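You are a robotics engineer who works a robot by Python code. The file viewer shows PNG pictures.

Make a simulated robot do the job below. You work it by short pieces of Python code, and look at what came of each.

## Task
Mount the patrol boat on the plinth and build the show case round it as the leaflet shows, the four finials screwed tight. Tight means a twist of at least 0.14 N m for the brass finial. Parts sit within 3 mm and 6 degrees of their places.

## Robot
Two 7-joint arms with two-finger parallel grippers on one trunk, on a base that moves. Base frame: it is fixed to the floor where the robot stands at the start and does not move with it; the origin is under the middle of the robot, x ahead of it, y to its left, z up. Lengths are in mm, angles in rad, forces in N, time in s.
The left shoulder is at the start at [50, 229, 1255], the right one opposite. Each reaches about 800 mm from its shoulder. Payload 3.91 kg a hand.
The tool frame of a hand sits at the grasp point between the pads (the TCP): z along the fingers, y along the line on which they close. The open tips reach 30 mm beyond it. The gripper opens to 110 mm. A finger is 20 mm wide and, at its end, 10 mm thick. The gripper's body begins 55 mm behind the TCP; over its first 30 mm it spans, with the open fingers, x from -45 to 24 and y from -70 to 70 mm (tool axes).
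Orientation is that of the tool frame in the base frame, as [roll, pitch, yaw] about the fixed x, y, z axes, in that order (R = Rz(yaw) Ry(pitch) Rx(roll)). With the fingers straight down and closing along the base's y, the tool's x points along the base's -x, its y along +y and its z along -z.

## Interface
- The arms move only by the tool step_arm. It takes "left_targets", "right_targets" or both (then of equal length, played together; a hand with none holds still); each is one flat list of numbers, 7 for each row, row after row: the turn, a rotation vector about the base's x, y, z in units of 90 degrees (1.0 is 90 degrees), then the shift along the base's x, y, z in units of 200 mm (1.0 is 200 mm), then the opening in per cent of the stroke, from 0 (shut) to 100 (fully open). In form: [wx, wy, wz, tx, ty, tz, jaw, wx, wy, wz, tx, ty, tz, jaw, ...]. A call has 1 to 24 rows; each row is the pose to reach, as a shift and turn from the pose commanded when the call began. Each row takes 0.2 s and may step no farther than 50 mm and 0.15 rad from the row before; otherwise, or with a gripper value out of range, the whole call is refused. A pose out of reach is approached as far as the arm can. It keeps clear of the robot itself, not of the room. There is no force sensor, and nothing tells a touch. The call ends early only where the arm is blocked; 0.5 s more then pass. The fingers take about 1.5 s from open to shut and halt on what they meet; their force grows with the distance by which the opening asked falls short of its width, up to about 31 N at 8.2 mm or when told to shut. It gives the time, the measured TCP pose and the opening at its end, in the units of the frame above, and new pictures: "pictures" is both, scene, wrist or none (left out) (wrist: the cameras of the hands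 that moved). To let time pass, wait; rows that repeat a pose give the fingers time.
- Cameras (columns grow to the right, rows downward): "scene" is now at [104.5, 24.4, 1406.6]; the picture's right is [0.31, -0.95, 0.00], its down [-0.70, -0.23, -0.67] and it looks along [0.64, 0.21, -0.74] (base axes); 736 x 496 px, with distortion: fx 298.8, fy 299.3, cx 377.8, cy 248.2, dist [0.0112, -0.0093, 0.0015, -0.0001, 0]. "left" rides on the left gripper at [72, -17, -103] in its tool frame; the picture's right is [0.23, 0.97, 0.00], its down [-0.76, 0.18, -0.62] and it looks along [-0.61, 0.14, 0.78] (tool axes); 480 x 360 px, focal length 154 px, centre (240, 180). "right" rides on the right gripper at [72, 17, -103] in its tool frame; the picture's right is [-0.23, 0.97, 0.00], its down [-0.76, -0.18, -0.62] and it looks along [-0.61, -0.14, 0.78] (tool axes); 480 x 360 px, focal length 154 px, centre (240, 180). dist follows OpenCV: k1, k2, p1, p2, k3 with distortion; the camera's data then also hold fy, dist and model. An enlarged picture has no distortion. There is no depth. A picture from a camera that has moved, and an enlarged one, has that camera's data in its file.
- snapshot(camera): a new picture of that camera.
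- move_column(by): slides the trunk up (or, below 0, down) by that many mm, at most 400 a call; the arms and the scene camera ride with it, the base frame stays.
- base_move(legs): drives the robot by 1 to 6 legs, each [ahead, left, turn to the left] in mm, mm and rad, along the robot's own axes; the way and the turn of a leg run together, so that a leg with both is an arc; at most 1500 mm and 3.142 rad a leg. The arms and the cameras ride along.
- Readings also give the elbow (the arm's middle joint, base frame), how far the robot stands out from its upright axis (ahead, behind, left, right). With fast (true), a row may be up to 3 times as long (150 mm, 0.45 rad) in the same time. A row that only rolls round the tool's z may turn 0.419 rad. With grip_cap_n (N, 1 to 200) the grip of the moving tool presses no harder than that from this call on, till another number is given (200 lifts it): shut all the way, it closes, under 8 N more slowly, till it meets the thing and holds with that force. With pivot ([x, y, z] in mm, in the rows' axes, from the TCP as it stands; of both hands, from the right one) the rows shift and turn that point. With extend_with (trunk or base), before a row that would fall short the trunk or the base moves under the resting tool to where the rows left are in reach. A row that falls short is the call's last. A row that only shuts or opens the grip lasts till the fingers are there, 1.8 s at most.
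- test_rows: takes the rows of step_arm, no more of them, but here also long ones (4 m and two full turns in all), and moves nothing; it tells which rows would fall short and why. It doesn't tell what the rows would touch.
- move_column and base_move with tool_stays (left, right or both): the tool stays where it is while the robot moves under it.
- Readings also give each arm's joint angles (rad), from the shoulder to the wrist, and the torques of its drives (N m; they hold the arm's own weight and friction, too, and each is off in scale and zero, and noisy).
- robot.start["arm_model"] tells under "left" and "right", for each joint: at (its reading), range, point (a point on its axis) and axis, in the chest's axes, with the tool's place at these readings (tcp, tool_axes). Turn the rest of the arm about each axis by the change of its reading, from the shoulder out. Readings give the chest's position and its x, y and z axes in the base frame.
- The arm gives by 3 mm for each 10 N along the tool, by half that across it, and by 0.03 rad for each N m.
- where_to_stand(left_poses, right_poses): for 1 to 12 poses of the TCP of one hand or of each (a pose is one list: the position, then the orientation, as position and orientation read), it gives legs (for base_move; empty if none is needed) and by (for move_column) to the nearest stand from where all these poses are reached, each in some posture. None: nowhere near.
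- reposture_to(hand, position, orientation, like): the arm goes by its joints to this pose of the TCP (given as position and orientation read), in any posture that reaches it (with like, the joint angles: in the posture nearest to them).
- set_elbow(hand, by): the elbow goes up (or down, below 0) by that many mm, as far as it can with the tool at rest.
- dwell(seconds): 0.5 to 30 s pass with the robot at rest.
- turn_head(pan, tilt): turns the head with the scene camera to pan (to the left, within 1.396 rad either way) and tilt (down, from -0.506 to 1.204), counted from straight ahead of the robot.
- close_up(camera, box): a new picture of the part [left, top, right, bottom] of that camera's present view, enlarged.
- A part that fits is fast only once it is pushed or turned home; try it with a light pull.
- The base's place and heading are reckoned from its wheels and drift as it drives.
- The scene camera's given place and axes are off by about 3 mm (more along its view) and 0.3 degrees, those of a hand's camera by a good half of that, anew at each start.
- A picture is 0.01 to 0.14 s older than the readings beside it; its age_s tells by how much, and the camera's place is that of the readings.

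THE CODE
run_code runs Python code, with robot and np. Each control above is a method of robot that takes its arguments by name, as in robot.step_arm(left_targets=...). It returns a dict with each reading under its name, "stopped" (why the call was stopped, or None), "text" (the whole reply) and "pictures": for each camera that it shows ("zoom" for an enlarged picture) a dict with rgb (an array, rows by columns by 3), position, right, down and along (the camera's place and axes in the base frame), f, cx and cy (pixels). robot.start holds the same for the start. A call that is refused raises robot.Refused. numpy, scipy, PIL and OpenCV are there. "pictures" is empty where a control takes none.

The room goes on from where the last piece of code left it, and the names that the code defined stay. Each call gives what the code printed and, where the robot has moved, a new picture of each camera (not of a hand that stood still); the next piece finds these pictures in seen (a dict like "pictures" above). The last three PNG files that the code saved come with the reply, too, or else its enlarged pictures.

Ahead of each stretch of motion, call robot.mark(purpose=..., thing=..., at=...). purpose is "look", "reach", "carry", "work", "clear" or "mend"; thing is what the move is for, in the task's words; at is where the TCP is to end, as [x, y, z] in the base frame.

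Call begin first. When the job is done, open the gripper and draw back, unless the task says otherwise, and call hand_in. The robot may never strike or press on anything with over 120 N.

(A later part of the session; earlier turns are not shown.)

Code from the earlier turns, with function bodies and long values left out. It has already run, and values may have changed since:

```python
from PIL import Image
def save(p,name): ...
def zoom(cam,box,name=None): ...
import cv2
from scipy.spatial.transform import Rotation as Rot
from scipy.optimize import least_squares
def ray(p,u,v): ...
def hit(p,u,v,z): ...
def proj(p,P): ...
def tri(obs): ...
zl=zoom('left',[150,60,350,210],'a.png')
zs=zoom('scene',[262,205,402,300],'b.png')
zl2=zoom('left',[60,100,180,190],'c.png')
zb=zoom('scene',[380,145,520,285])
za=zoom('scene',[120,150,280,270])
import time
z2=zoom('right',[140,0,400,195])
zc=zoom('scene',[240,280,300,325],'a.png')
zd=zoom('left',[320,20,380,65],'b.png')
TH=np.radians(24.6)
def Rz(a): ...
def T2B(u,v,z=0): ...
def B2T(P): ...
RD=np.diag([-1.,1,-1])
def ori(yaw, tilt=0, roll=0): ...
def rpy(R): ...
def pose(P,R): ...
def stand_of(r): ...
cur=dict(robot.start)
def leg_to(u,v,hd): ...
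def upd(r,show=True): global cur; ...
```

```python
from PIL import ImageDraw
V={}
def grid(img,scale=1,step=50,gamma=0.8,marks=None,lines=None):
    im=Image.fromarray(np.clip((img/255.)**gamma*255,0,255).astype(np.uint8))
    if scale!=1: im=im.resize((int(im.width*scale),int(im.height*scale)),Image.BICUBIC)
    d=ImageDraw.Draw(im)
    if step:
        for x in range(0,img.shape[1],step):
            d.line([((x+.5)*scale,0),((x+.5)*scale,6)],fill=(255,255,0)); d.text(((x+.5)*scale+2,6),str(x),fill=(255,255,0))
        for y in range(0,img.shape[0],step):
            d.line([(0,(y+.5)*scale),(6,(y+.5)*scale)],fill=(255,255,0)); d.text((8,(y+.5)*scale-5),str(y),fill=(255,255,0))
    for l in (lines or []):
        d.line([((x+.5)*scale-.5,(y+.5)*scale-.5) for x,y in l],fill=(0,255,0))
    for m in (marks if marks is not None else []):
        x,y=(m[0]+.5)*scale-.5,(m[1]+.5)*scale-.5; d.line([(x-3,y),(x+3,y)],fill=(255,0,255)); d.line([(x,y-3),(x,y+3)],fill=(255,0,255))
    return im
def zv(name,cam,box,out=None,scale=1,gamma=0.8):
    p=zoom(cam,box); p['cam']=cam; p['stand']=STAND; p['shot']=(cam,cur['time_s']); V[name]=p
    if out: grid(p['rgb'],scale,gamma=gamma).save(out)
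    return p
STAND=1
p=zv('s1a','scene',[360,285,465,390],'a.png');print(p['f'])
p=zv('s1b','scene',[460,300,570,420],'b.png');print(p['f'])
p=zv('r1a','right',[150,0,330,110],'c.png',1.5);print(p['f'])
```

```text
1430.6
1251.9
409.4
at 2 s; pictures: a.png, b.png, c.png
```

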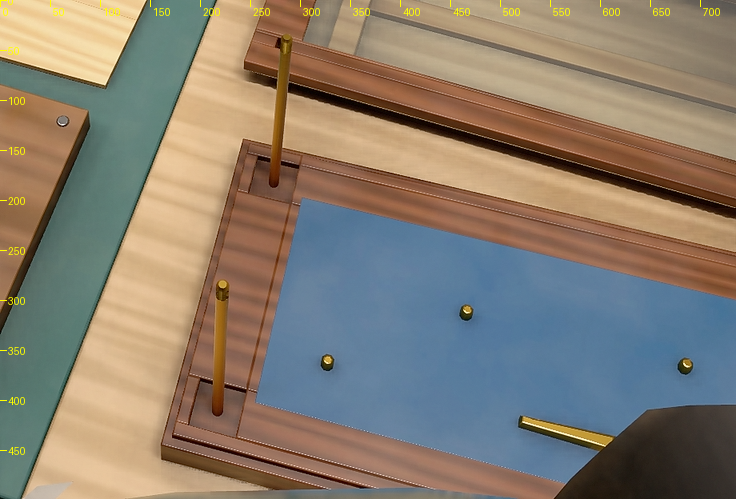

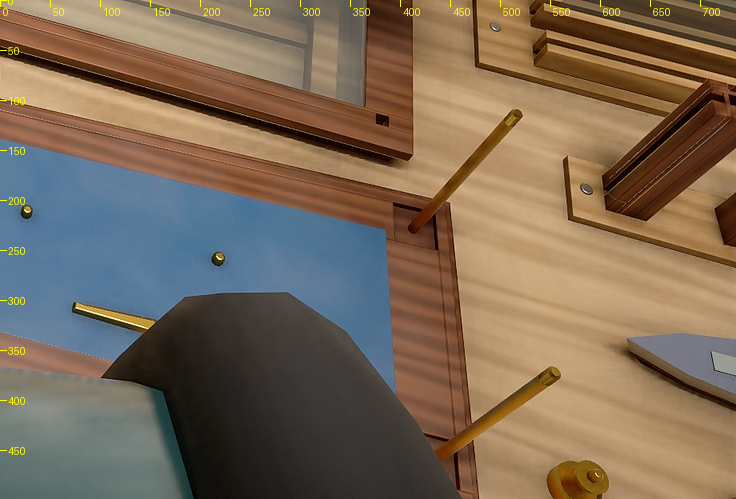

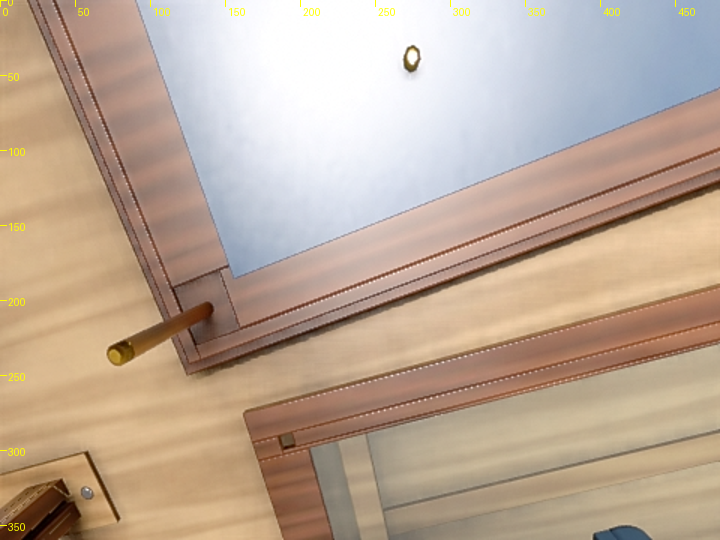

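```python
for n,p,c in (('zs',zs,'scene'),('zl',zl,'left'),('zl2',zl2,'left'),('zb',zb,'scene'),('za',za,'scene'),('zc',zc,'scene'),('zd',zd,'left'),('z2',z2,'right')):
    p['cam']=c;p['stand']=0;p['shot']=(c,0.0);V[n]=p
PAR={}; SIG={}; PRI={}
def addp(n,val,sig):
    if n not in PAR: PAR[n]=np.atleast_1d(np.array(val,float)); PRI[n]=PAR[n].copy(); SIG[n]=np.ones_like(PAR[n])*np.array(sig,float)
for c in('scene','left','right'):
    k=1 if c=='scene' else .6
    addp('m_'+c,np.zeros(6),[3*k,3*k,4*k,.005*k,.005*k,.005*k])
addp('st0',[0,0,0],[10,10,.02]); addp('st1',[0,0,0],[1e-3,1e-3,1e-6])
addp('pl',[655,55,0.08,782],[50,50,.3,10])
addp('dH',[75,155],20);addp('dB',[50,122],20);addp('dR',[58,138,122],20);addp('dP',[0,48,8],20);addp('dY',[-30,105],20)
def camT(p,P=None):
    """true camera pose in the bench frame: position, R (columns right, down, along)"""
    P=P or PAR
    R=np.stack([p['right'],p['down'],p['along']],1).astype(float); u_,_,vt=np.linalg.svd(R); R=u_@vt
    o=np.array(p['position'],float); m=P['m_'+p['cam']]
    o=o+R@m[:3]; R=R@Rot.from_rotvec(m[3:]).as_matrix()
    k='sh_%s_%s'%p['shot']
    if k in P: o=o+P[k][:3]; R=Rot.from_rotvec(P[k][3:]).as_matrix()@R
    s=P['st%d'%p['stand']]; Q=Rz(-TH); o=Q@o; R=Q@R
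    c=np.array([650,50,0.]); o=Rz(s[2])@(o-c)+c+[s[0],s[1],0]; R=Rz(s[2])@R
    return o,R
def pj(p,X,P=None,ct=None):
    o,R=ct or camT(p,P); c=(np.atleast_2d(X)-o)@R
    return np.stack([p['cx']-.5*OFF+p['f']*c[:,0]/c[:,2],p['cy']-.5*OFF+p['f']*c[:,1]/c[:,2]],1)
OFF=0
def rayT(p,u,v):
    o,R=camT(p); d=R@np.array([(u-p['cx'])/p['f'],(v-p['cy'])/p['f'],1]); return o,d/np.linalg.norm(d)
def hitT(p,u,v,z):
    if isinstance(p,str): p=V[p]
    o,d=rayT(p,u,v); return o+d*(z-o[2])/d[2]
def triT(*obs):
    A=np.zeros((3,3));b=np.zeros(3);R=[]
    for p,u,v in obs:
        if isinstance(p,str): p=V[p]
        o,d=rayT(p,u,v);M=np.eye(3)-np.outer(d,d);A+=M;b+=M@o;R.append((o,M))
    X=np.linalg.solve(A,b); return X,[round(float(np.linalg.norm(M@(X-o))),2) for o,M in R]
def PL(a,b,h=0,P=None):
    q=(P or PAR)['pl']; return Rz(q[2])@np.array([a,b,h],float)+[q[0],q[1],q[3]]
def feat(n,P):
    if 'pt_'+n in P: return P['pt_'+n]
    k,c=n[:-2],n[-2:]
    sa=1 if c[0]=='F' else -1; sb=1 if c[1]=='L' else -1
    if k=='corn': return PL(sa*P['dH'][0],sb*P['dH'][1],0,P)
    if k=='blue': return PL(sa*P['dB'][0],sb*P['dB'][1],0,P)
    if k=='rod': return PL(sa*P['dR'][0],sb*P['dR'][1],P['dR'][2],P)
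    if k=='pin' and c[0]=='M': return PL(P['dP'][0],sb*P['dP'][1],P['dP'][2],P)
    if k=='pin': return PL(P['dY'][0],sb*P['dY'][1],P['dP'][2],P)
    raise KeyError(n)
OBS={}
def ob(view,sig=1.0,**k):
    for n,uv in k.items(): OBS[(view,n)]=(np.array(uv,float),sig)
def ba(verbose=True,thr=2.0):
    for (vn,n) in OBS: addp('sh_%s_%s'%V[vn]['shot'],np.zeros(6),[.5,.5,.5,.0012,.0012,.0012])
    keys=list(PAR); sizes=[len(PAR[k]) for k in keys]; idx=np.cumsum([0]+sizes)
    x0=np.concatenate([PAR[k] for k in keys]); pr=np.concatenate([PRI[k] for k in keys]); sg=np.concatenate([SIG[k] for k in keys])
    byv={}
    for (vn,n),(uv,s) in OBS.items(): byv.setdefault(vn,[]).append((n,uv,s))
    def un(y):
        x=pr+y*sg; return {k:x[idx[i]:idx[i+1]] for i,k in enumerate(keys)}
    def res(y):
        P=un(y); out=[y]; F={}
        for vn,l in byv.items():
            for n,_,_ in l:
                if n not in F: F[n]=feat(n,P)
            out.append(((pj(V[vn],np.array([F[n] for n,_,_ in l]),P)-np.array([uv for _,uv,_ in l]))/np.array([[s] for _,_,s in l])).ravel())
        return np.concatenate(out)
    r=least_squares(res,(x0-pr)/sg,loss='soft_l1',f_scale=2.5,x_scale='jac',max_nfev=40)
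    PAR.update(un(r.x)); C=np.linalg.pinv(r.jac.T@r.jac); sd=np.sqrt(np.diag(C))*sg
    global SD; SD={k:sd[idx[i]:idx[i+1]] for i,k in enumerate(keys)}
    if verbose:
        for (vn,n),(uv,s) in OBS.items():
            e=pj(V[vn],feat(n,PAR))[0]-uv
            if np.linalg.norm(e)/s>thr: print('res',vn,n,e)
def showp(*ks):
    for k in ks or PAR: print(k,np.array2string(PAR[k],precision=4,suppress_small=True),'+-',np.array2string(SD[k],precision=3,suppress_small=True))
ob('zs',rodNL=(19,214),rodFL=(35,47),rodNR=(675,133),blueNL=(117,366),blueFL=(121,222),blueFR=(601,161),blueNR=(634,296),cornNL=(44,415),cornFL=(60,200),cornFR=(654,127),cornNR=(713,330),pinNL=(170,316),pinML=(279,246),pinMR=(461,223),pinNR=(576,262))
ob('zl',pinNL=(331,125),pinML=(273,183),pinMR=(176,208),pinNR=(107,186),rodNL=(459,106),rodFL=(437,268),blueNL=(360,86),blueFL=(362,197),blueFR=(117,256),cornNL=(405,33))
ob('s1a',cornFL=(243,140),cornNL=(162,443),blueFL=(301,199),blueNL=(257,402),rodFL=(286,38),rodNL=(222,285),pinNL=(327,359),pinML=(467,309),pinMR=(686,362))
ob('s1b',cornFR=(450,203),blueFR=(385,230),rodFR=(517,114),rodNR=(553,373),pinML=(27,209),pinMR=(219,256))
ob('r1a',cornFR=(125,249),blueFR=(155,184),rodFR=(77,236),pinMR=(275,38))
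ba(); showp(*[k for k in PAR if not k.startswith('sh')])
```

```text
res zs blueFR [0.52 2.21]
res zs cornNL [-1.09  2.69]
res zs cornFL [-0.26 -3.21]
res zs cornFR [-0.96 -1.91]
res zs cornNR [-2.42 -4.21]
res zl blueFL [ 0.98 -2.28]
res s1a cornNL [ 0.51 -2.69]
res s1a blueNL [-2.1   0.82]
m_scene [ 0.6131 -1.3634  0.0733  0.0036  0.0007 -0.0085] +- [1.789 1.835 2.767 0.002 0.002 0.002]
m_left [ 0.1701 -0.0271  2.1081  0.0003  0.0016  0.0005] +- [1.605 1.478 1.942 0.003 0.003 0.003]
m_right [-0.4105 -0.4944 -1.8184  0.0007 -0.0008  0.0015] +- [1.586 1.471 1.975 0.003 0.003 0.003]
st0 [2.1866 0.5698 0.0017] +- [2.126 1.9   0.002]
st1 [-0. -0.  0.] +- [0.001 0.001 0.   ]
pl [663.4339  37.4547   0.0699 785.7851] +- [1.617 1.578 0.003 3.018]
dH [ 74.4215 164.5559] +- [0.557 1.033]
dB [ 49.3263 130.2951] +- [0.377 0.824]
dR [ 55.6444 145.4933 120.6588] +- [0.393 0.9   0.937]
dP [12.5342 47.8057  5.7652] +- [0.423 0.339 0.756]
dY [-25.5058 103.779 ] +- [0.543 0.684]
at 2 s; pictures: none, as the robot has not moved
```

```python
def toolT(h,r=None):
    r=r or cur; s=PAR['st%d'%STAND]; c=np.array([650,50,0.])
    return Rz(s[2])@(B2T(r[h+'_position'])-c)+c+[s[0],s[1],0], Rz(s[2]-TH)@Rot.from_euler('xyz',r[h+'_orientation']).as_matrix()
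def boxl(lo,hi):
    L=[]
    for ax in range(3):
        o=[i for i in range(3) if i!=ax]
        for s in(lo,hi):
            for t in (lo,hi):
                a=np.zeros(3);a[o[0]]=s[o[0]];a[o[1]]=t[o[1]];b=a.copy();a[ax]=lo[ax];b[ax]=hi[ax];L.append(np.array([a,b]))
    return L
def circ(c,r,n=32,ax=2):
    t=np.linspace(0,2*np.pi,n+1); o=[i for i in range(3) if i!=ax]; X=np.tile(np.array(c,float),(n+1,1)); X[:,o[0]]+=r*np.cos(t); X[:,o[1]]+=r*np.sin(t); return X
def over(p,L,out,scale=1,gamma=.8,marks=None):
    if isinstance(p,str): p=V[p]
    grid(p['rgb'],scale,gamma=gamma,lines=[pj(p,l) for l in L],marks=None if marks is None else pj(p,np.array(marks))).save(out)
for h,box,out in (('left',[255,75,375,230],'a.png'),('right',[485,150,640,295],'b.png')):
    p=zv('tmp','scene',box); o,R=toolT(h)
    L=boxl([-45,-70,-85],[24,70,-55])+boxl([-10,55,-55],[10,65,30])+boxl([-10,-65,-55],[10,-55,30])+[circ([0,0,-135],45),circ([0,0,-190],45)]
    over(p,[l@R.T+o for l in L],out,1.6,.55,marks=[o+R@np.array([72,17 if h=='right' else -17,-103])])
```

```text
at 2 s; pictures: a.png, b.png
```

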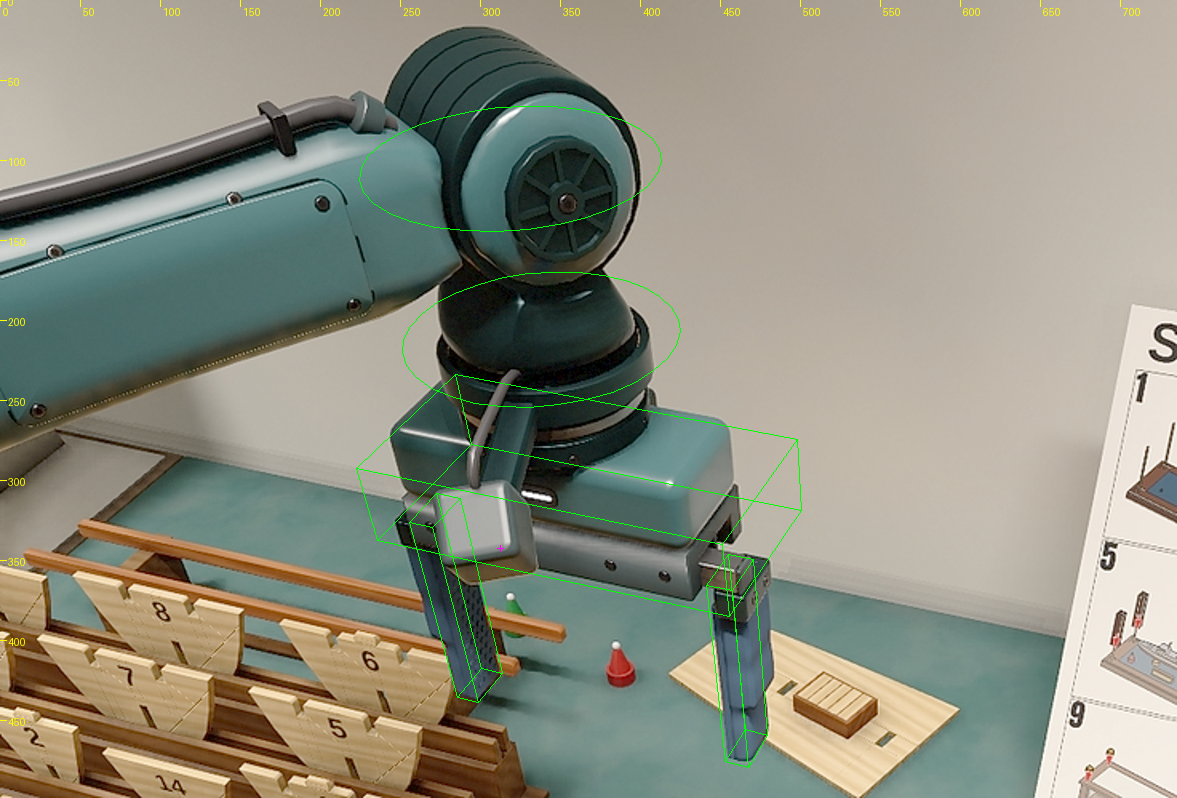

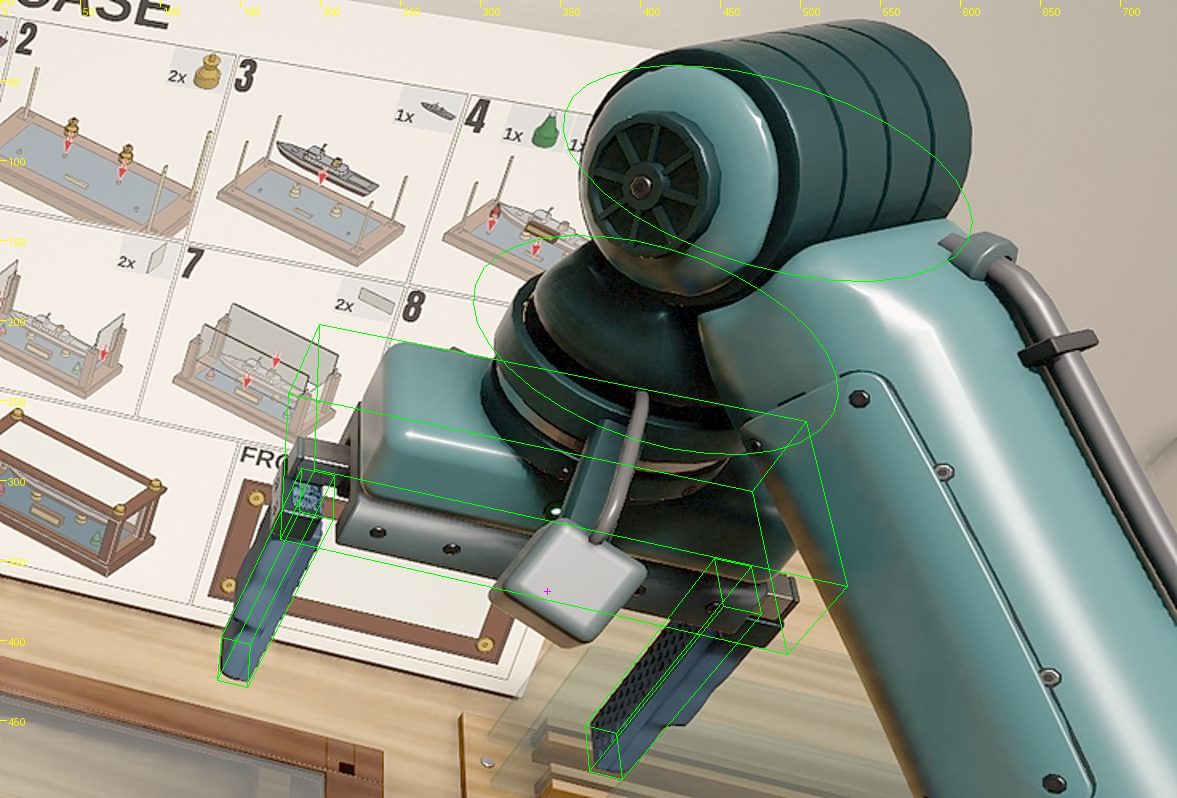

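```python
zv('s1c','scene',[555,395,675,480],'a.png',1.5)
zv('r1b','right',[0,0,150,112],'b.png',2)
zv('s1d','scene',[555,305,665,385],'c.png',1.5)
```

```text
at 2 s; pictures: a.png, b.png, c.png
```

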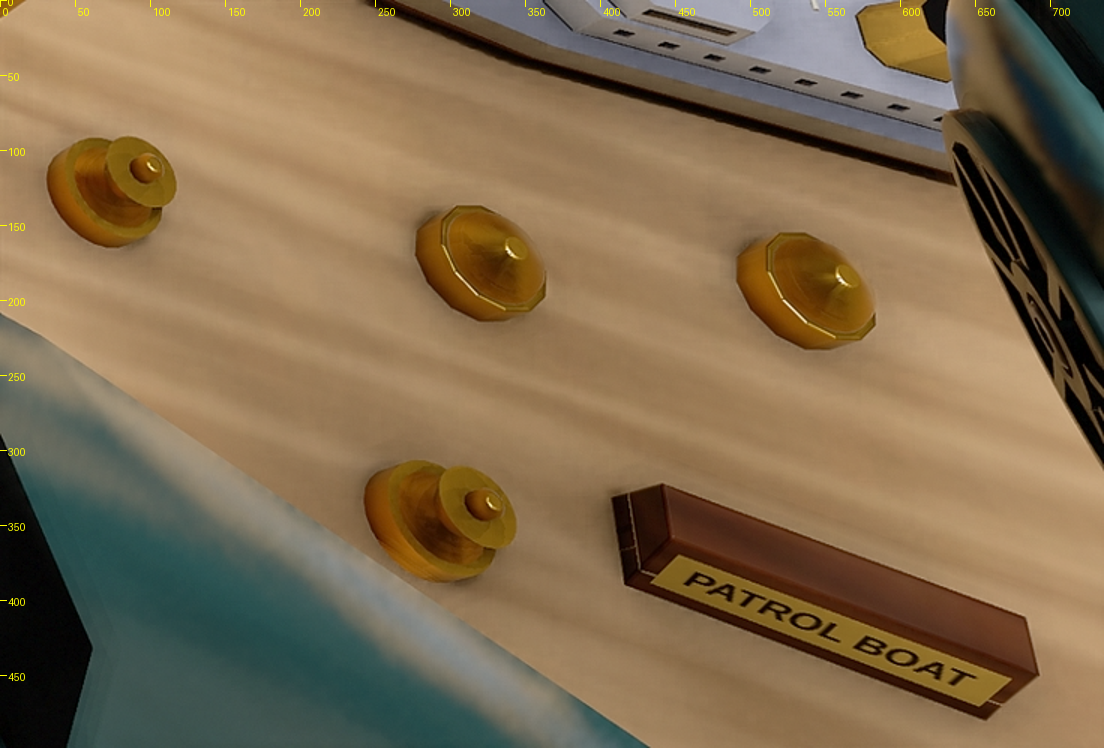

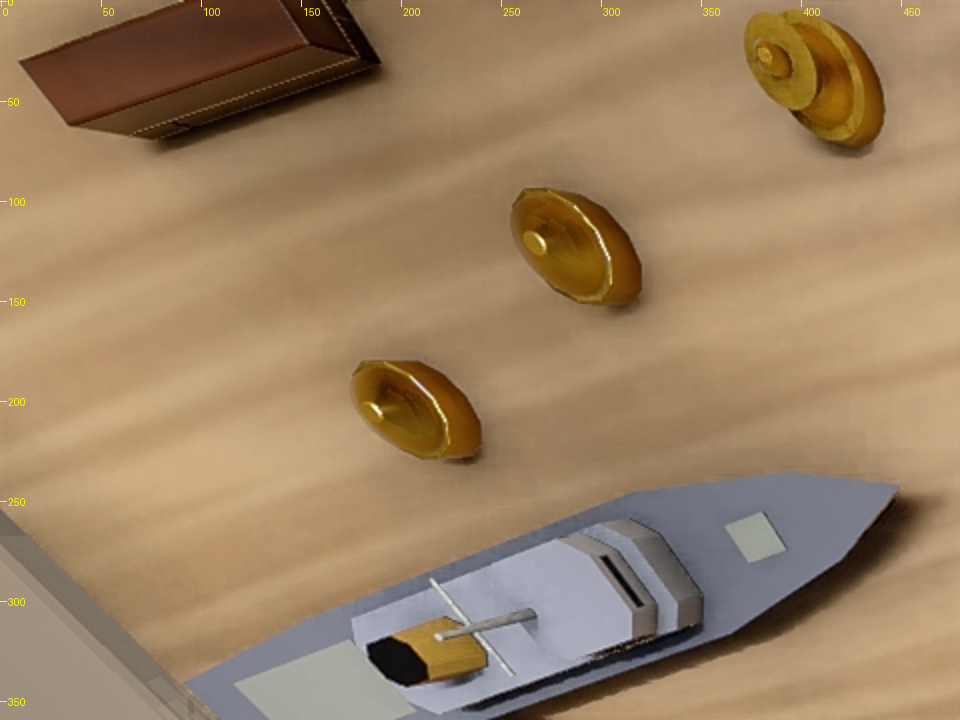

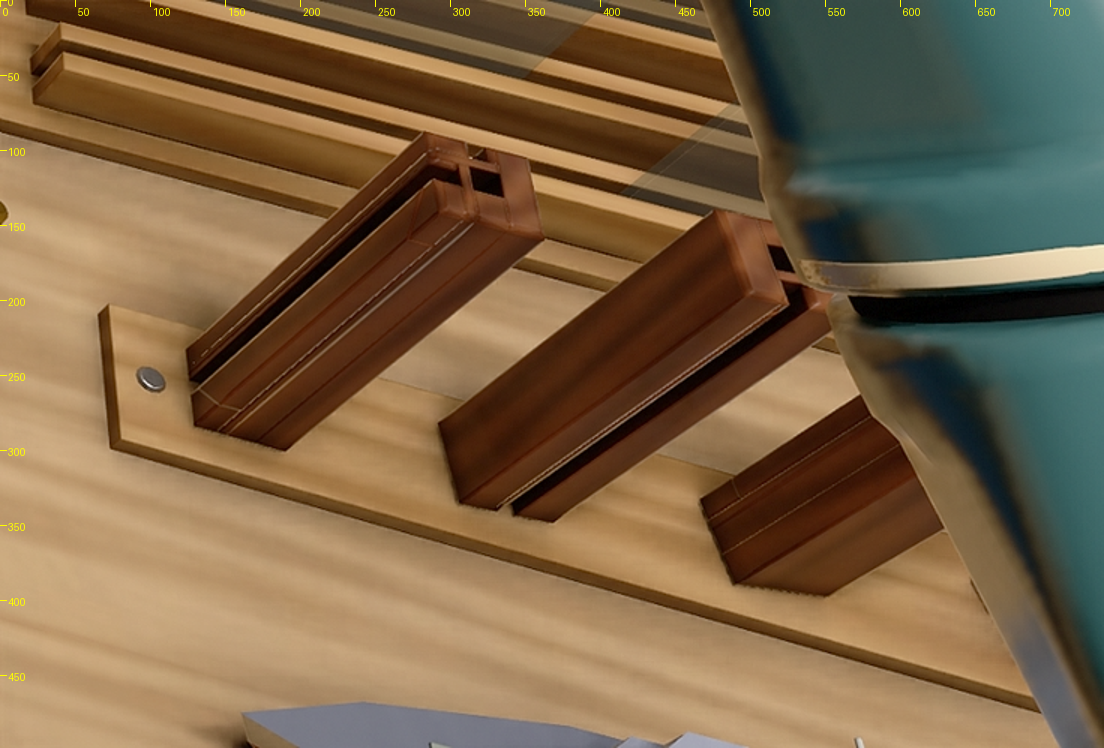

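```python
def D(view,sc,x,y): return (view,(x+.5)/sc-.5,(y+.5)/sc-.5)
def obd(view,sc,sig=1.0,**k):
    for n,(x,y) in k.items(): OBS[(view,n)]=(np.array(D(view,sc,x,y)[1:]),sig)
def newpts():
    names={n for _,n in OBS}
    for n in names:
        try: feat(n,PAR)
        except (KeyError,IndexError):
            l=[(vn,*uv) for (vn,m),(uv,s) in OBS.items() if m==n]
            X=triT(*l)[0] if len(l)>1 else hitT(*l[0],780)
            addp('pt_'+n,X,100)
obd('s1c',1.5,pedA=(152,165),pedB=(492,502),fin1=(515,248),fin2=(846,275),plFL=(663,485),plFR=(1026,617),plNL=(671,540),plNR=(1039,674))
obd('r1b',2,pedA=(765,54),fin1=(535,241),fin2=(372,410),plFL=(308,43),plFR=(70,125),plNR=(19,61),bow=(899,485))
obd('s1d',1.5,bow=(243,713))
ob('zb',1.5,pedA=(234,392),pedB=(322,431),fin1=(325,381),fin2=(400,359),bow=(245,330))
ob('zl2',1.5,pedB=(207,112),fin1=(256,200),fin2=(181,240))
for k in [('zs','cornNL'),('zs','cornFL'),('zs','cornFR'),('zs','cornNR')]: OBS[k]=(OBS[k][0],3)
newpts(); ba(); showp(*[k for k in PAR if not k.startswith('sh')])
```

```text
res zl blueFL [ 1.16 -2.09]
res zl blueFR [-0.4  -2.02]
res s1a cornFL [ 1.19 -2.36]
res s1a blueNL [-2.09  0.94]
m_scene [ 0.7733 -0.5834  0.157   0.0047  0.0011 -0.0077] +- [1.769 1.728 2.728 0.002 0.002 0.002]
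m_left [ 0.1448  0.4206  1.789  -0.0001  0.0007 -0.0019] +- [1.598 1.46  1.845 0.002 0.002 0.002]
m_right [-0.3576 -0.7142 -1.6302  0.0001 -0.0013  0.0022] +- [1.57  1.456 1.892 0.002 0.002 0.002]
st0 [ 1.9364  1.1292 -0.0004] +- [2.073 1.853 0.002]
st1 [-0. -0.  0.] +- [0.001 0.001 0.   ]
pl [663.451   37.5121   0.0688 785.9929] +- [1.597 1.538 0.003 2.837]
dH [ 74.7831 164.3591] +- [0.553 1.015]
dB [ 49.405  130.2507] +- [0.364 0.795]
dR [ 55.7355 145.4641 120.1969] +- [0.378 0.871 0.91 ]
dP [12.7476 47.8067  5.1015] +- [0.384 0.337 0.705]
dY [-25.3713 103.8509] +- [0.504 0.671]
pt_fin2 [ 660.9817 -321.3201  781.6036] +- [1.904 3.077 2.968]
pt_fin1 [ 644.4941 -255.601   781.2978] +- [1.832 2.709 2.907]
pt_pedB [ 589.1341 -237.3837  790.6688] +- [1.931 2.783 3.218]
pt_plNL [ 597.3035 -276.7639  779.6753] +- [28.658 50.887 81.222]
pt_pedA [ 633.796  -179.6047  789.5601] +- [1.763 2.321 2.819]
pt_bow [ 704.8013 -201.5903  784.3283] +- [1.832 2.463 2.97 ]
pt_plNR [ 595.6586 -340.2721  779.5931] +- [1.952 3.169 2.967]
pt_plFR [ 605.3656 -340.7478  779.4608] +- [1.944 3.175 2.974]
pt_plFL [ 607.4514 -277.6671  779.2273] +- [1.872 2.825 2.923]
at 2 s; pictures: none, as the robot has not moved
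```

```python
rad=np.radians
def Rq(q): return ori(rad(q[3]),rad(q[4]),rad(q[5]))
def q_of(h,r=None,near=0):
    o,R=toolT(h,r); M=R@RD.T; y,p,x=Rot.from_matrix(M).as_euler('ZYX',degrees=True)
    y=(y-near+180)%360-180+near
    return np.array([*o,y,-p,x,(r or cur)[h+'_width']])
CMD={h:q_of(h) for h in('left','right')}
for h in CMD: CMD[h][6]=110
LOG=[]
def W(base,**k):
    q=np.array(base,float).copy()
    for n,x in k.items():
        if n=='P': q[:3]=x
        elif n=='d': q[:3]+=np.array(x,float)
        elif n=='dz': q[2]+=x
        else: q['u v z yaw tilt roll jaw'.split().index(n)]=x
    return q
def plan(q0,wps,w=1.6,n=None):
    """wps: q or (q,step mm per row). Piecewise line, corners and ends rounded."""
    Q=[np.array(q0,float)];T=[0.]
    for x in wps:
        q,st=x if isinstance(x,tuple) else (x,44)
        a=Rot.from_matrix(Rq(q)@Rq(Q[-1]).T).magnitude(); a=max(a,rad(abs(q[3]-Q[-1][3])))
        pure=np.linalg.norm(q[:3]-Q[-1][:3])<1e-6
        t=max(np.linalg.norm(q[:3]-Q[-1][:3])/st,a/(.135*min(1,st/30)),abs(q[6]-Q[-1][6])/16,.05)
        Q.append(np.array(q,float));T.append(T[-1]+t)
    Q=np.array(Q);T=np.array(T); w=min(w,T[-1]); tot=T[-1]+w; N=n or int(np.ceil(tot-1e-6)); out=[]
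    for i in range(1,N+1):
        ts=i*tot/N-np.linspace(0,w,41)
        out.append([np.interp(ts,T,Q[:,j]).mean() for j in range(7)])
    out=np.array(out); out[-1]=Q[-1]; return out
def rows_of(q0,path):
    B=Rz(TH-PAR['st%d'%STAND][2]); R0_=Rq(q0); out=[]
    for q in path:
        rv=B@Rot.from_matrix(Rq(q)@R0_.T).as_rotvec()/(np.pi/2)
        out+=[*rv,*(B@(q[:3]-q0[:3])/200),min(100,max(0,q[6]/1.1))]
    return [float(x) for x in out]
OBST={}
def seg(a,b,r,step=4):
    a=np.array(a,float);b=np.array(b,float);n=int(np.linalg.norm(b-a)/step)+2
    return np.c_[np.linspace(a,b,n),np.full(n,r)]
def boxpts(c,half,yaw=0,step=5):
    g=[np.linspace(-h,h,int(2*h/step)+2) for h in half]; X=np.array(np.meshgrid(*g)).reshape(3,-1).T
    X=X[(np.abs(X)>=np.array(half)-1e-6).any(1)]; return np.c_[X@Rz(yaw).T+c,np.zeros(len(X))]
def handboxes(h,jaw):
    s=1 if h=='right' else -1; j=max(jaw,0)/2; yb=max(54,j+15)
    return dict(f1=([-10,j,-55],[10,j+10,30]),f2=([-10,-j-10,-55],[10,-j,30]),f1b=([-11,j,-55],[11,j+15,8]),f2b=([-11,-j-15,-55],[11,-j,8]),body=([-45,-yb,-85],[24,yb,-55]),body2=([-45,-55,-112],[28,55,-85]),wrist=([-42,-42,-230],[42,42,-112]),cam=([28,s*17-22,-130],[95,s*17+22,-86]))
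def clear(h,path,skip=(),held=None,thr=12,q0=None):
    path=np.array(path); q0=CMD[h] if q0 is None else q0; best={}
    P=np.vstack([q0,path]); dense=[P[i]+(P[i+1]-P[i])*t for i in range(len(path)) for t in(.25,.5,.75,1)]
    for i,q in enumerate(dense):
        R=Rq(q); B=handboxes(h,q[6]); 
        if held: B={**B,'held':held}
        for n,X in OBST.items():
            if n in skip: continue
            m=np.linalg.norm(X[:,:3]-q[:3],axis=1)<300
            if not m.any(): continue
            Y=(X[m,:3]-q[:3])@R
            for bn,(lo,hi) in B.items():
                e=np.maximum(np.array(lo)-Y,Y-np.array(hi)); d=(np.linalg.norm(np.maximum(e,0),axis=1)+np.minimum(e.max(1),0)-X[m,3]).min()
                if d<thr and d<best.get((n,bn),(1e9,))[0]: best[(n,bn)]=(round(float(d),1),(i+1)/4)
    print('clearance',h,len(path),'rows',best)
def test(h,path):
    for i in range(0,len(path),24):
        r=robot.test_rows(**{h+'_targets':rows_of(CMD[h],path[i:i+24])}); print('test:',r['text'][:700])
def run(left=None,right=None,show=True,**kw):
    P={h:np.array(p) for h,p in(('left',left),('right',right)) if p is not None}; N=max(len(p) for p in P.values())
    for h in P: P[h]=np.vstack([P[h]]+[P[h][-1:]]*(N-len(P[h])))
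    k=int(np.ceil(N/24)); cuts=np.linspace(0,N,k+1).round().astype(int)
    for a,b in zip(cuts[:-1],cuts[1:]):
        r=robot.step_arm(**{h+'_targets':rows_of(CMD[h],P[h][a:b]) for h in P},**kw); upd(r,False)
        for h in P: CMD[h]=P[h][b-1].copy()
        if r['stopped']: print('STOPPED',r['stopped'],r['text'][:600]); break
    for h in P:
        m=q_of(h,near=CMD[h][3]); LOG.append((h,cur['time_s'],CMD[h].copy(),m,cur[h+'_joint angles'],cur[h+'_joint torques']))
        if show: print(h,'t',cur['time_s'],'at',m,'err',(m-CMD[h])[:6],'\n   q',cur[h+'_joint angles'],'tq',cur[h+'_joint torques'],'elbow',B2T(cur[h+'_elbow']),'chest z',cur['chest position'][2])
    return r
def mark(purpose,thing,q): robot.mark(purpose=purpose,thing=thing,at=[float(x) for x in Rz(TH)@np.array(q[:3])])
ZT=761
def set_rods():
    for c in('NL','NR','FL','FR'):
        X=feat('rod'+c,PAR); OBST['rod'+c]=seg([X[0],X[1],785],X,3.2)
set_rods()
OBST['plinth']=boxpts(PL(0,0,-12),[75,165,12],PAR['pl'][2],8)
OBST['wall']=boxpts([800,-470,1000],[450,.1,260],0,15)
OBST['posts']=boxpts([792,-300,820],[14,100,58],0,6)
OBST['panes']=boxpts([915,-295,820],[50,145,58],0,8)
OBST['leaflet']=boxpts([1020,40,915],[35,215,155],0,12)
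OBST['boat']=boxpts([708,-315,790],[20,113,30],0,6)
for n in('pedA','pedB','fin1','fin2'): X=PAR['pt_'+n]; OBST[n]=seg([X[0],X[1],765],[X[0],X[1],X[2]-10],12)
OBST['plate']=boxpts([601,-309,770],[7,32,9],-.03)
print(CMD)
A_=PAR['pt_pedA']; qh=np.array([A_[0],A_[1],885,90,0,0,50])
path=plan(CMD['right'],[W(qh,z=965,v=-172,u=645),qh]); clear('right',path,thr=25); test('right',path)
clear('right',plan(qh,[W(qh,z=793)]),q0=qh,thr=25)
```

```text
{'left': array([ 792.58,  381.82, 1020.5 ,    0.07,   -0.06,    0.09,  110.  ]), 'right': array([792.22, -53.54, 983.9 ,   0.07,  -0.06,   0.03, 110.  ])}
clearance right 16 rows {}
test: every row is in reach
clearance right 4 rows {('rodNR', 'body'): (20.0, 4.0), ('boat', 'f2'): (22.9, 4.0), ('boat', 'f2b'): (18.2, 2.5), ('rodNR', 'body2'): (20.0, 4.0), ('pedA', 'f1'): (13.0, 3.0), ('pedA', 'f2'): (13.0, 3.0), ('pedA', 'f1b'): (13.6, 4.0), ('pedA', 'f2b'): (13.6, 4.0), ('rodNR', 'wrist'): (23.0, 4.0)}
at 2 s; pictures: scene
```

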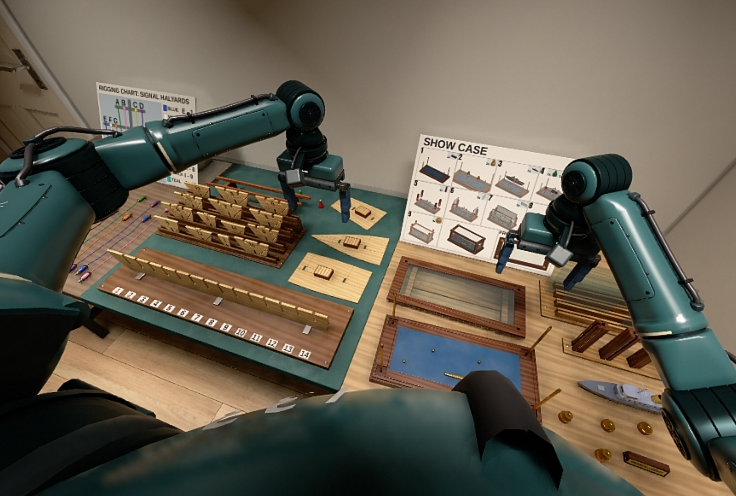

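```python
SH={}
def shot(name,cam,box=None,k=6):
    t0=time.time()
    if cam=='scene': Wd,Ht=736,496; box=box or [0,0,736,496]
    else: Wd,Ht=480,360; box=box or [0,0,480,240]
    tw,th=Wd/k,Ht/k; mx=(.86 if cam=='scene' else 1)
    F=(298.8 if cam=='scene' else 153.5)*k; cx,cy=(Wd/2*k+150,Ht/2*k+150) if cam=='scene' else (Wd/2*k,Ht/2*k)
    big=np.zeros((int(2*cy),int(2*cx),3),np.uint8)
    for y in np.arange(box[1],box[3]-1e-6,th*mx):
        for x in np.arange(box[0],box[2]-1e-6,tw*mx):
            x=min(x,Wd-tw);y=min(y,Ht-th)
            z=robot.close_up(camera=cam,box=[float(x),float(y),float(x+tw),float(y+th)])['pictures']['zoom']
            s=F/z['f']
            if cam!='scene':
                big[int(round(y*k)):int(round(y*k))+Ht,int(round(x*k)):int(round(x*k))+Wd]=z['rgb']; zz=z
            else:
                M=np.array([[s,0,cx-s*z['cx']],[0,s,cy-s*z['cy']]]); x0=max(0,int(M[0,2])+2);y0=max(0,int(M[1,2])+2); w_=min(int(s*z['rgb'].shape[1])-4,big.shape[1]-x0); h_=min(int(s*z['rgb'].shape[0])-4,big.shape[0]-y0)
                M[0,2]-=x0;M[1,2]-=y0; big[y0:y0+h_,x0:x0+w_]=cv2.warpAffine(z['rgb'],M,(w_,h_),flags=cv2.INTER_CUBIC,borderMode=cv2.BORDER_REPLICATE)
    if cam!='scene': F=zz['f']; cx=zz['cx']+x*k; cy=zz['cy']+y*k
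    p={k_:z[k_] for k_ in('position','right','down','along')}; p.update(rgb=big,f=F,cx=cx,cy=cy,cam=cam,stand=STAND,shot=(cam,cur['time_s']),cur={k_:v for k_,v in cur.items() if k_!='pictures'},cmd={h:CMD[h].copy() for h in CMD})
    V[name]=p; print(name,'shot',round(time.time()-t0,1),'s',F,cx,cy); return p
_camT=camT
def camT(p,P=None):
    o,R=_camT(p,P)
    return (o,R@p['Rv']) if 'Rv' in p else (o,R)
def look(src,X,mm=100,name=None,size=(900,700),up=(0,0,1)):
    """upright view of the stored picture, centred on X, mm wide at X"""
    p=V[src]; o,R=camT(p); a=np.array(X,float)-o; dist=np.linalg.norm(a); a/=dist
    r=np.cross(a,up); r/=np.linalg.norm(r); d=np.cross(a,r); Rv=R.T@np.stack([r,d,a],1)
    f=size[0]*dist/mm; K2=np.array([[f,0,size[0]/2],[0,f,size[1]/2],[0,0,1]]); K=np.array([[p['f'],0,p['cx']],[0,p['f'],p['cy']],[0,0,1]])
    H=K@Rv@np.linalg.inv(K2); img=p['rgb']
    if f<p['f']*.7: img=cv2.GaussianBlur(img,(0,0),.4*p['f']/f)
    out=cv2.warpPerspective(img,H,size,flags=cv2.INTER_CUBIC|cv2.WARP_INVERSE_MAP)
    q={k:v for k,v in p.items() if k!='rgb'}; q.update(rgb=out,f=f,cx=size[0]/2,cy=size[1]/2,Rv=Rv)
    if name: V[name]=q
    return q
def show(p,out,L=(),marks=None,gamma=.75):
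    if isinstance(p,str): p=V[p]
    grid(p['rgb'],1,100,gamma,lines=[pj(p,l) for l in L],marks=None if marks is None else pj(p,np.array(marks))).save(out)
shot('R1','right'); shot('L1','left'); shot('S1','scene',[200,160,690,490])
mark('reach','first pedestal',W(qh,z=793))
run(right=path)
shot('R2','right')
show(look('R2',A_,260,'R2a'),'a.png',marks=[PAR['pt_'+n] for n in('pedA','pedB','fin1')]+[feat('rodNR',PAR)])
```

```text
R1 shot 15.3 s 921.1 1440.0 1080.0
L1 shot 13.1 s 921.1 1440.0 1080.0
S1 shot 37.0 s 1792.8000000000002 2358.0 1638.0
right t 6.1 at [ 633.49 -179.94  883.7    90.37   -0.11    0.09   49.3 ] err [-0.3  -0.34 -1.3   0.37 -0.11  0.09] 
   q [0.627, 1.04, -1.059, 2.0, 1.035, -1.449, -0.702] tq [9.73, 7.33, 4.57, 3.45, -0.21, -0.08, -0.17] elbow [ 431.16 -393.17 1120.4 ] chest z 1254.4
R2 shot 16.3 s 921.1 1440.0 1080.0
at 6 s; pictures: scene, right, a.png
```

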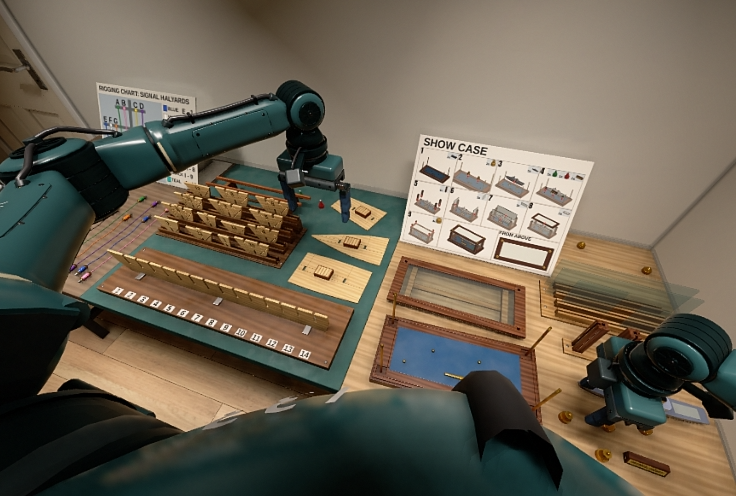

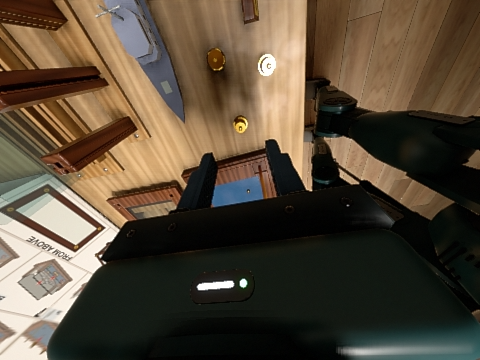

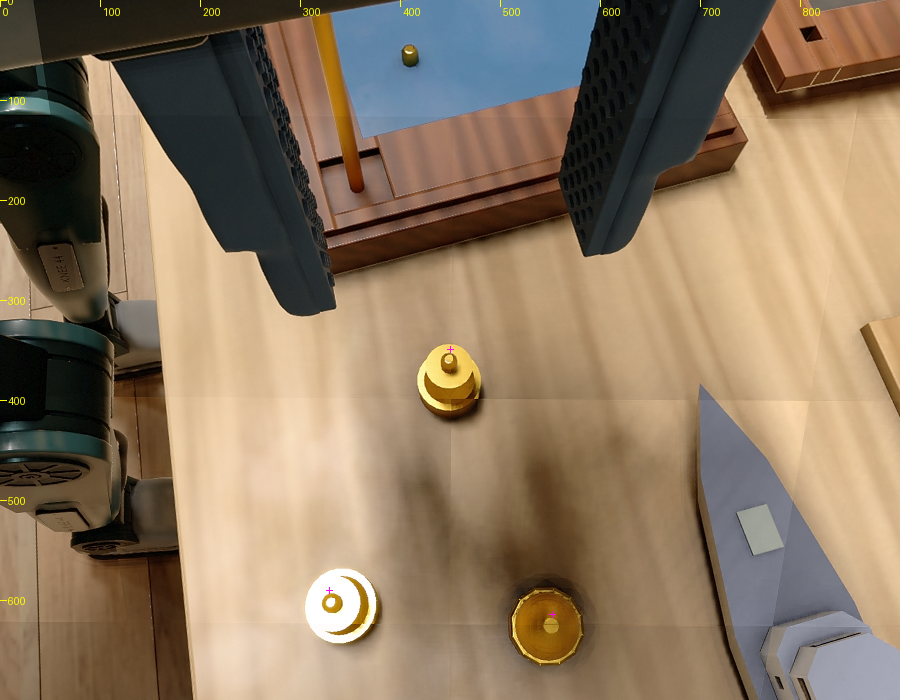

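```python
shot('S2','scene',[530,200,736,496])
show(look('R2',A_-[0,0,12],70,'R2b',(700,700)),'a.png')
show(look('R2',PL(0,-140),190,'R2c',(1000,600)),'b.png',marks=[feat(n,PAR) for n in('blueNR','pinNR','cornFR','pinMR')])
show(look('S2',[900,-330,780],520,'S2a',(1100,900)),'c.png')
```

```text
S2 shot 16.7 s 1792.8000000000002 2358.0 1638.0
at 6 s; pictures: a.png, b.png, c.png
```

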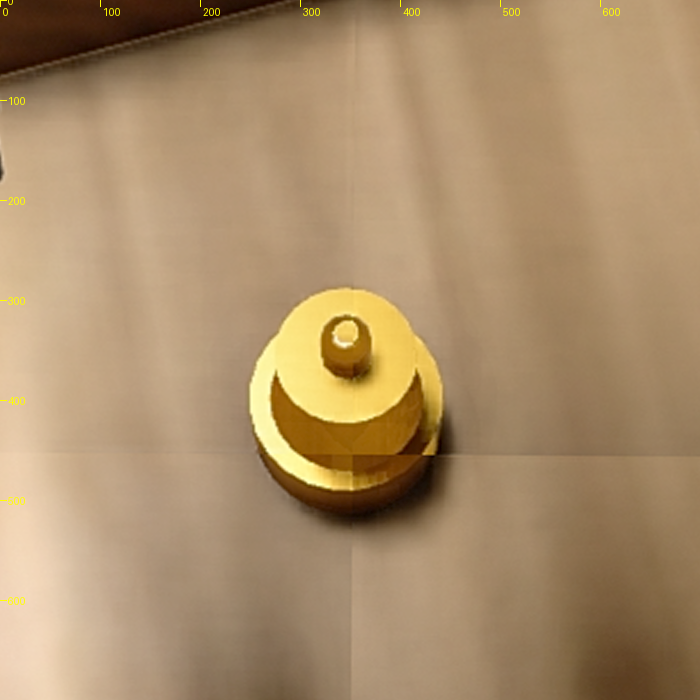

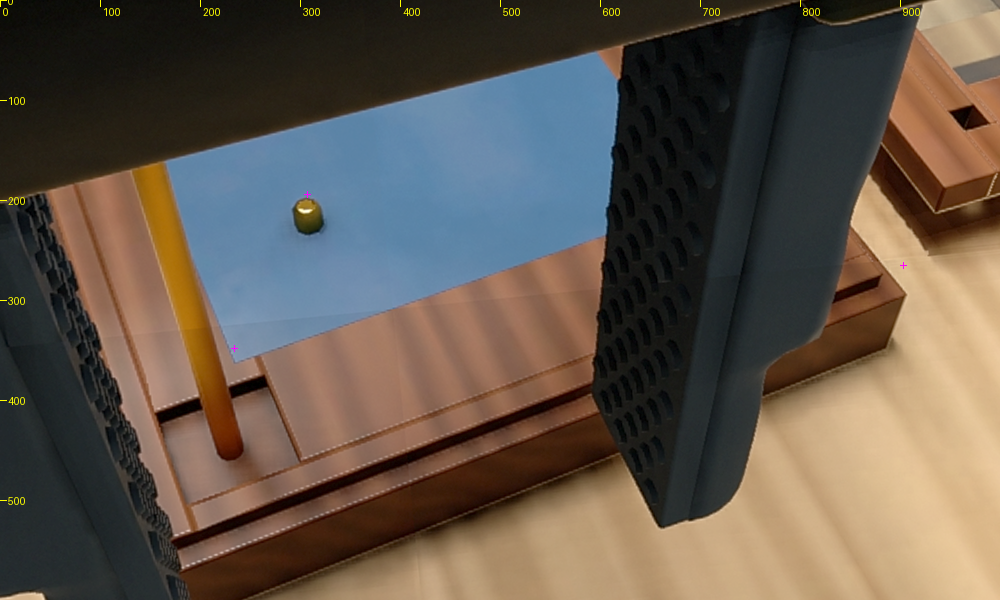

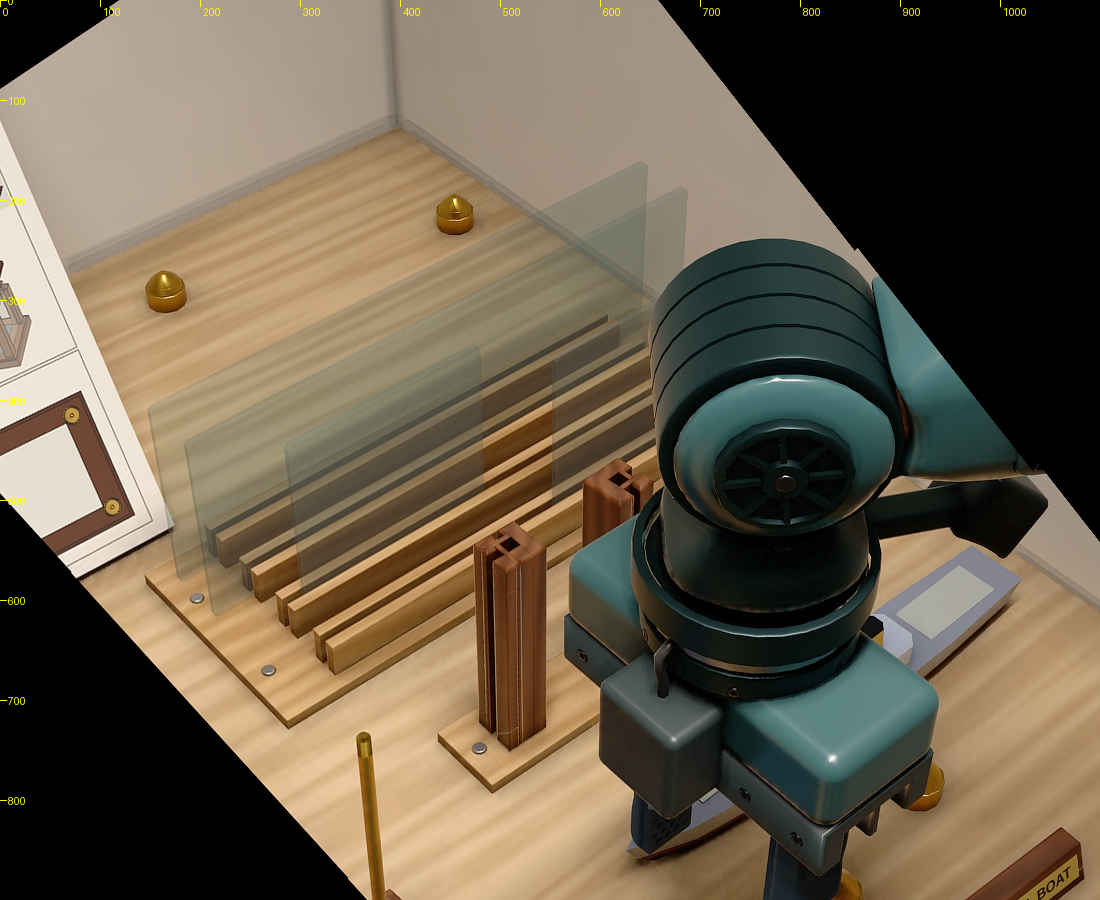

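```python
MOUNT={}
for h,names in(('right',['R1','R2']),('left',['L1'])):
    for n in names:
        p=V[n];r=p['cur'];Rt=Rot.from_euler('xyz',r[h+'_orientation']).as_matrix()
        Rc=np.stack([p['right'],p['down'],p['along']],1); print(h,Rt.T@(p['position']-np.array(r[h+'_position'])),np.array2string((Rt.T@Rc).T,precision=4))
```

```text
right [  71.59   17.16 -103.82] [[-0.2257  0.9742  0.001 ]
 [-0.7605 -0.1757 -0.6253]
 [-0.6089 -0.1419  0.7804]]
right [  71.72   16.92 -103.73] [[-0.2296  0.9732  0.0001]
 [-0.7613 -0.1795 -0.623 ]
 [-0.6063 -0.1431  0.7823]]
left [  70.6   -16.75 -103.96] [[ 0.2281  0.9737  0.0025]
 [-0.7611  0.1799 -0.6233]
 [-0.6072  0.1403  0.782 ]]
at 6 s; pictures: none, as the robot has not moved
```

```python
def nomMount(h):
    s=1 if h=='right' else -1; c=np.array([71.7,17*s,-103.5]); a=np.array([-.607,-.1433*s,.7817]); a/=np.linalg.norm(a)
    r=np.array([-17*s,71.9,0]); r=r-a*(a@r); r/=np.linalg.norm(r); return c,np.stack([r,np.cross(a,r),a],1)
def toolS(p,P=None):
    """tool pose in the bench frame for a hand camera's picture"""
    if isinstance(p,str): p=V[p]
    P=P or PAR; o,R=_camT(p,P); c,Rc=nomMount(p['cam']); m=P['m_'+p['cam']]
    c=c+Rc@m[:3]; Rc=Rc@Rot.from_rotvec(m[3:]).as_matrix(); Rt=R@Rc.T
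    return o-Rt@c,Rt
def TL(p,X,P=None):
    o,R=toolS(p,P); return np.array(X,float)@R.T+o
ims=[]
for src,w in(('R1',110),('R2',50),('L1',110)):
    for s in(1,-1):
        n=f'{src}f{"p" if s>0 else "m"}'; o,R=toolS(src)
        p=look(src,TL(src,[0,s*w/2,27]),45,n,(400,400),up=-R[:,2])
        ims.append(grid(p['rgb'],1,100,.45,marks=pj(p,TL(src,[[10,s*w/2,30],[-10,s*w/2,30],[10,s*(w/2+10),30]]))))
def sheet(ims,cols,out):
    w,h=ims[0].size; S=Image.new('RGB',(w*cols,h*((len(ims)+cols-1)//cols)))
    for i,im in enumerate(ims): S.paste(im,(w*(i%cols),h*(i//cols)))
    S.save(out)
sheet([ims[i] for i in(0,2,4,1,3,5)],3,'a.png')
```

```text
at 6 s; pictures: a.png
```

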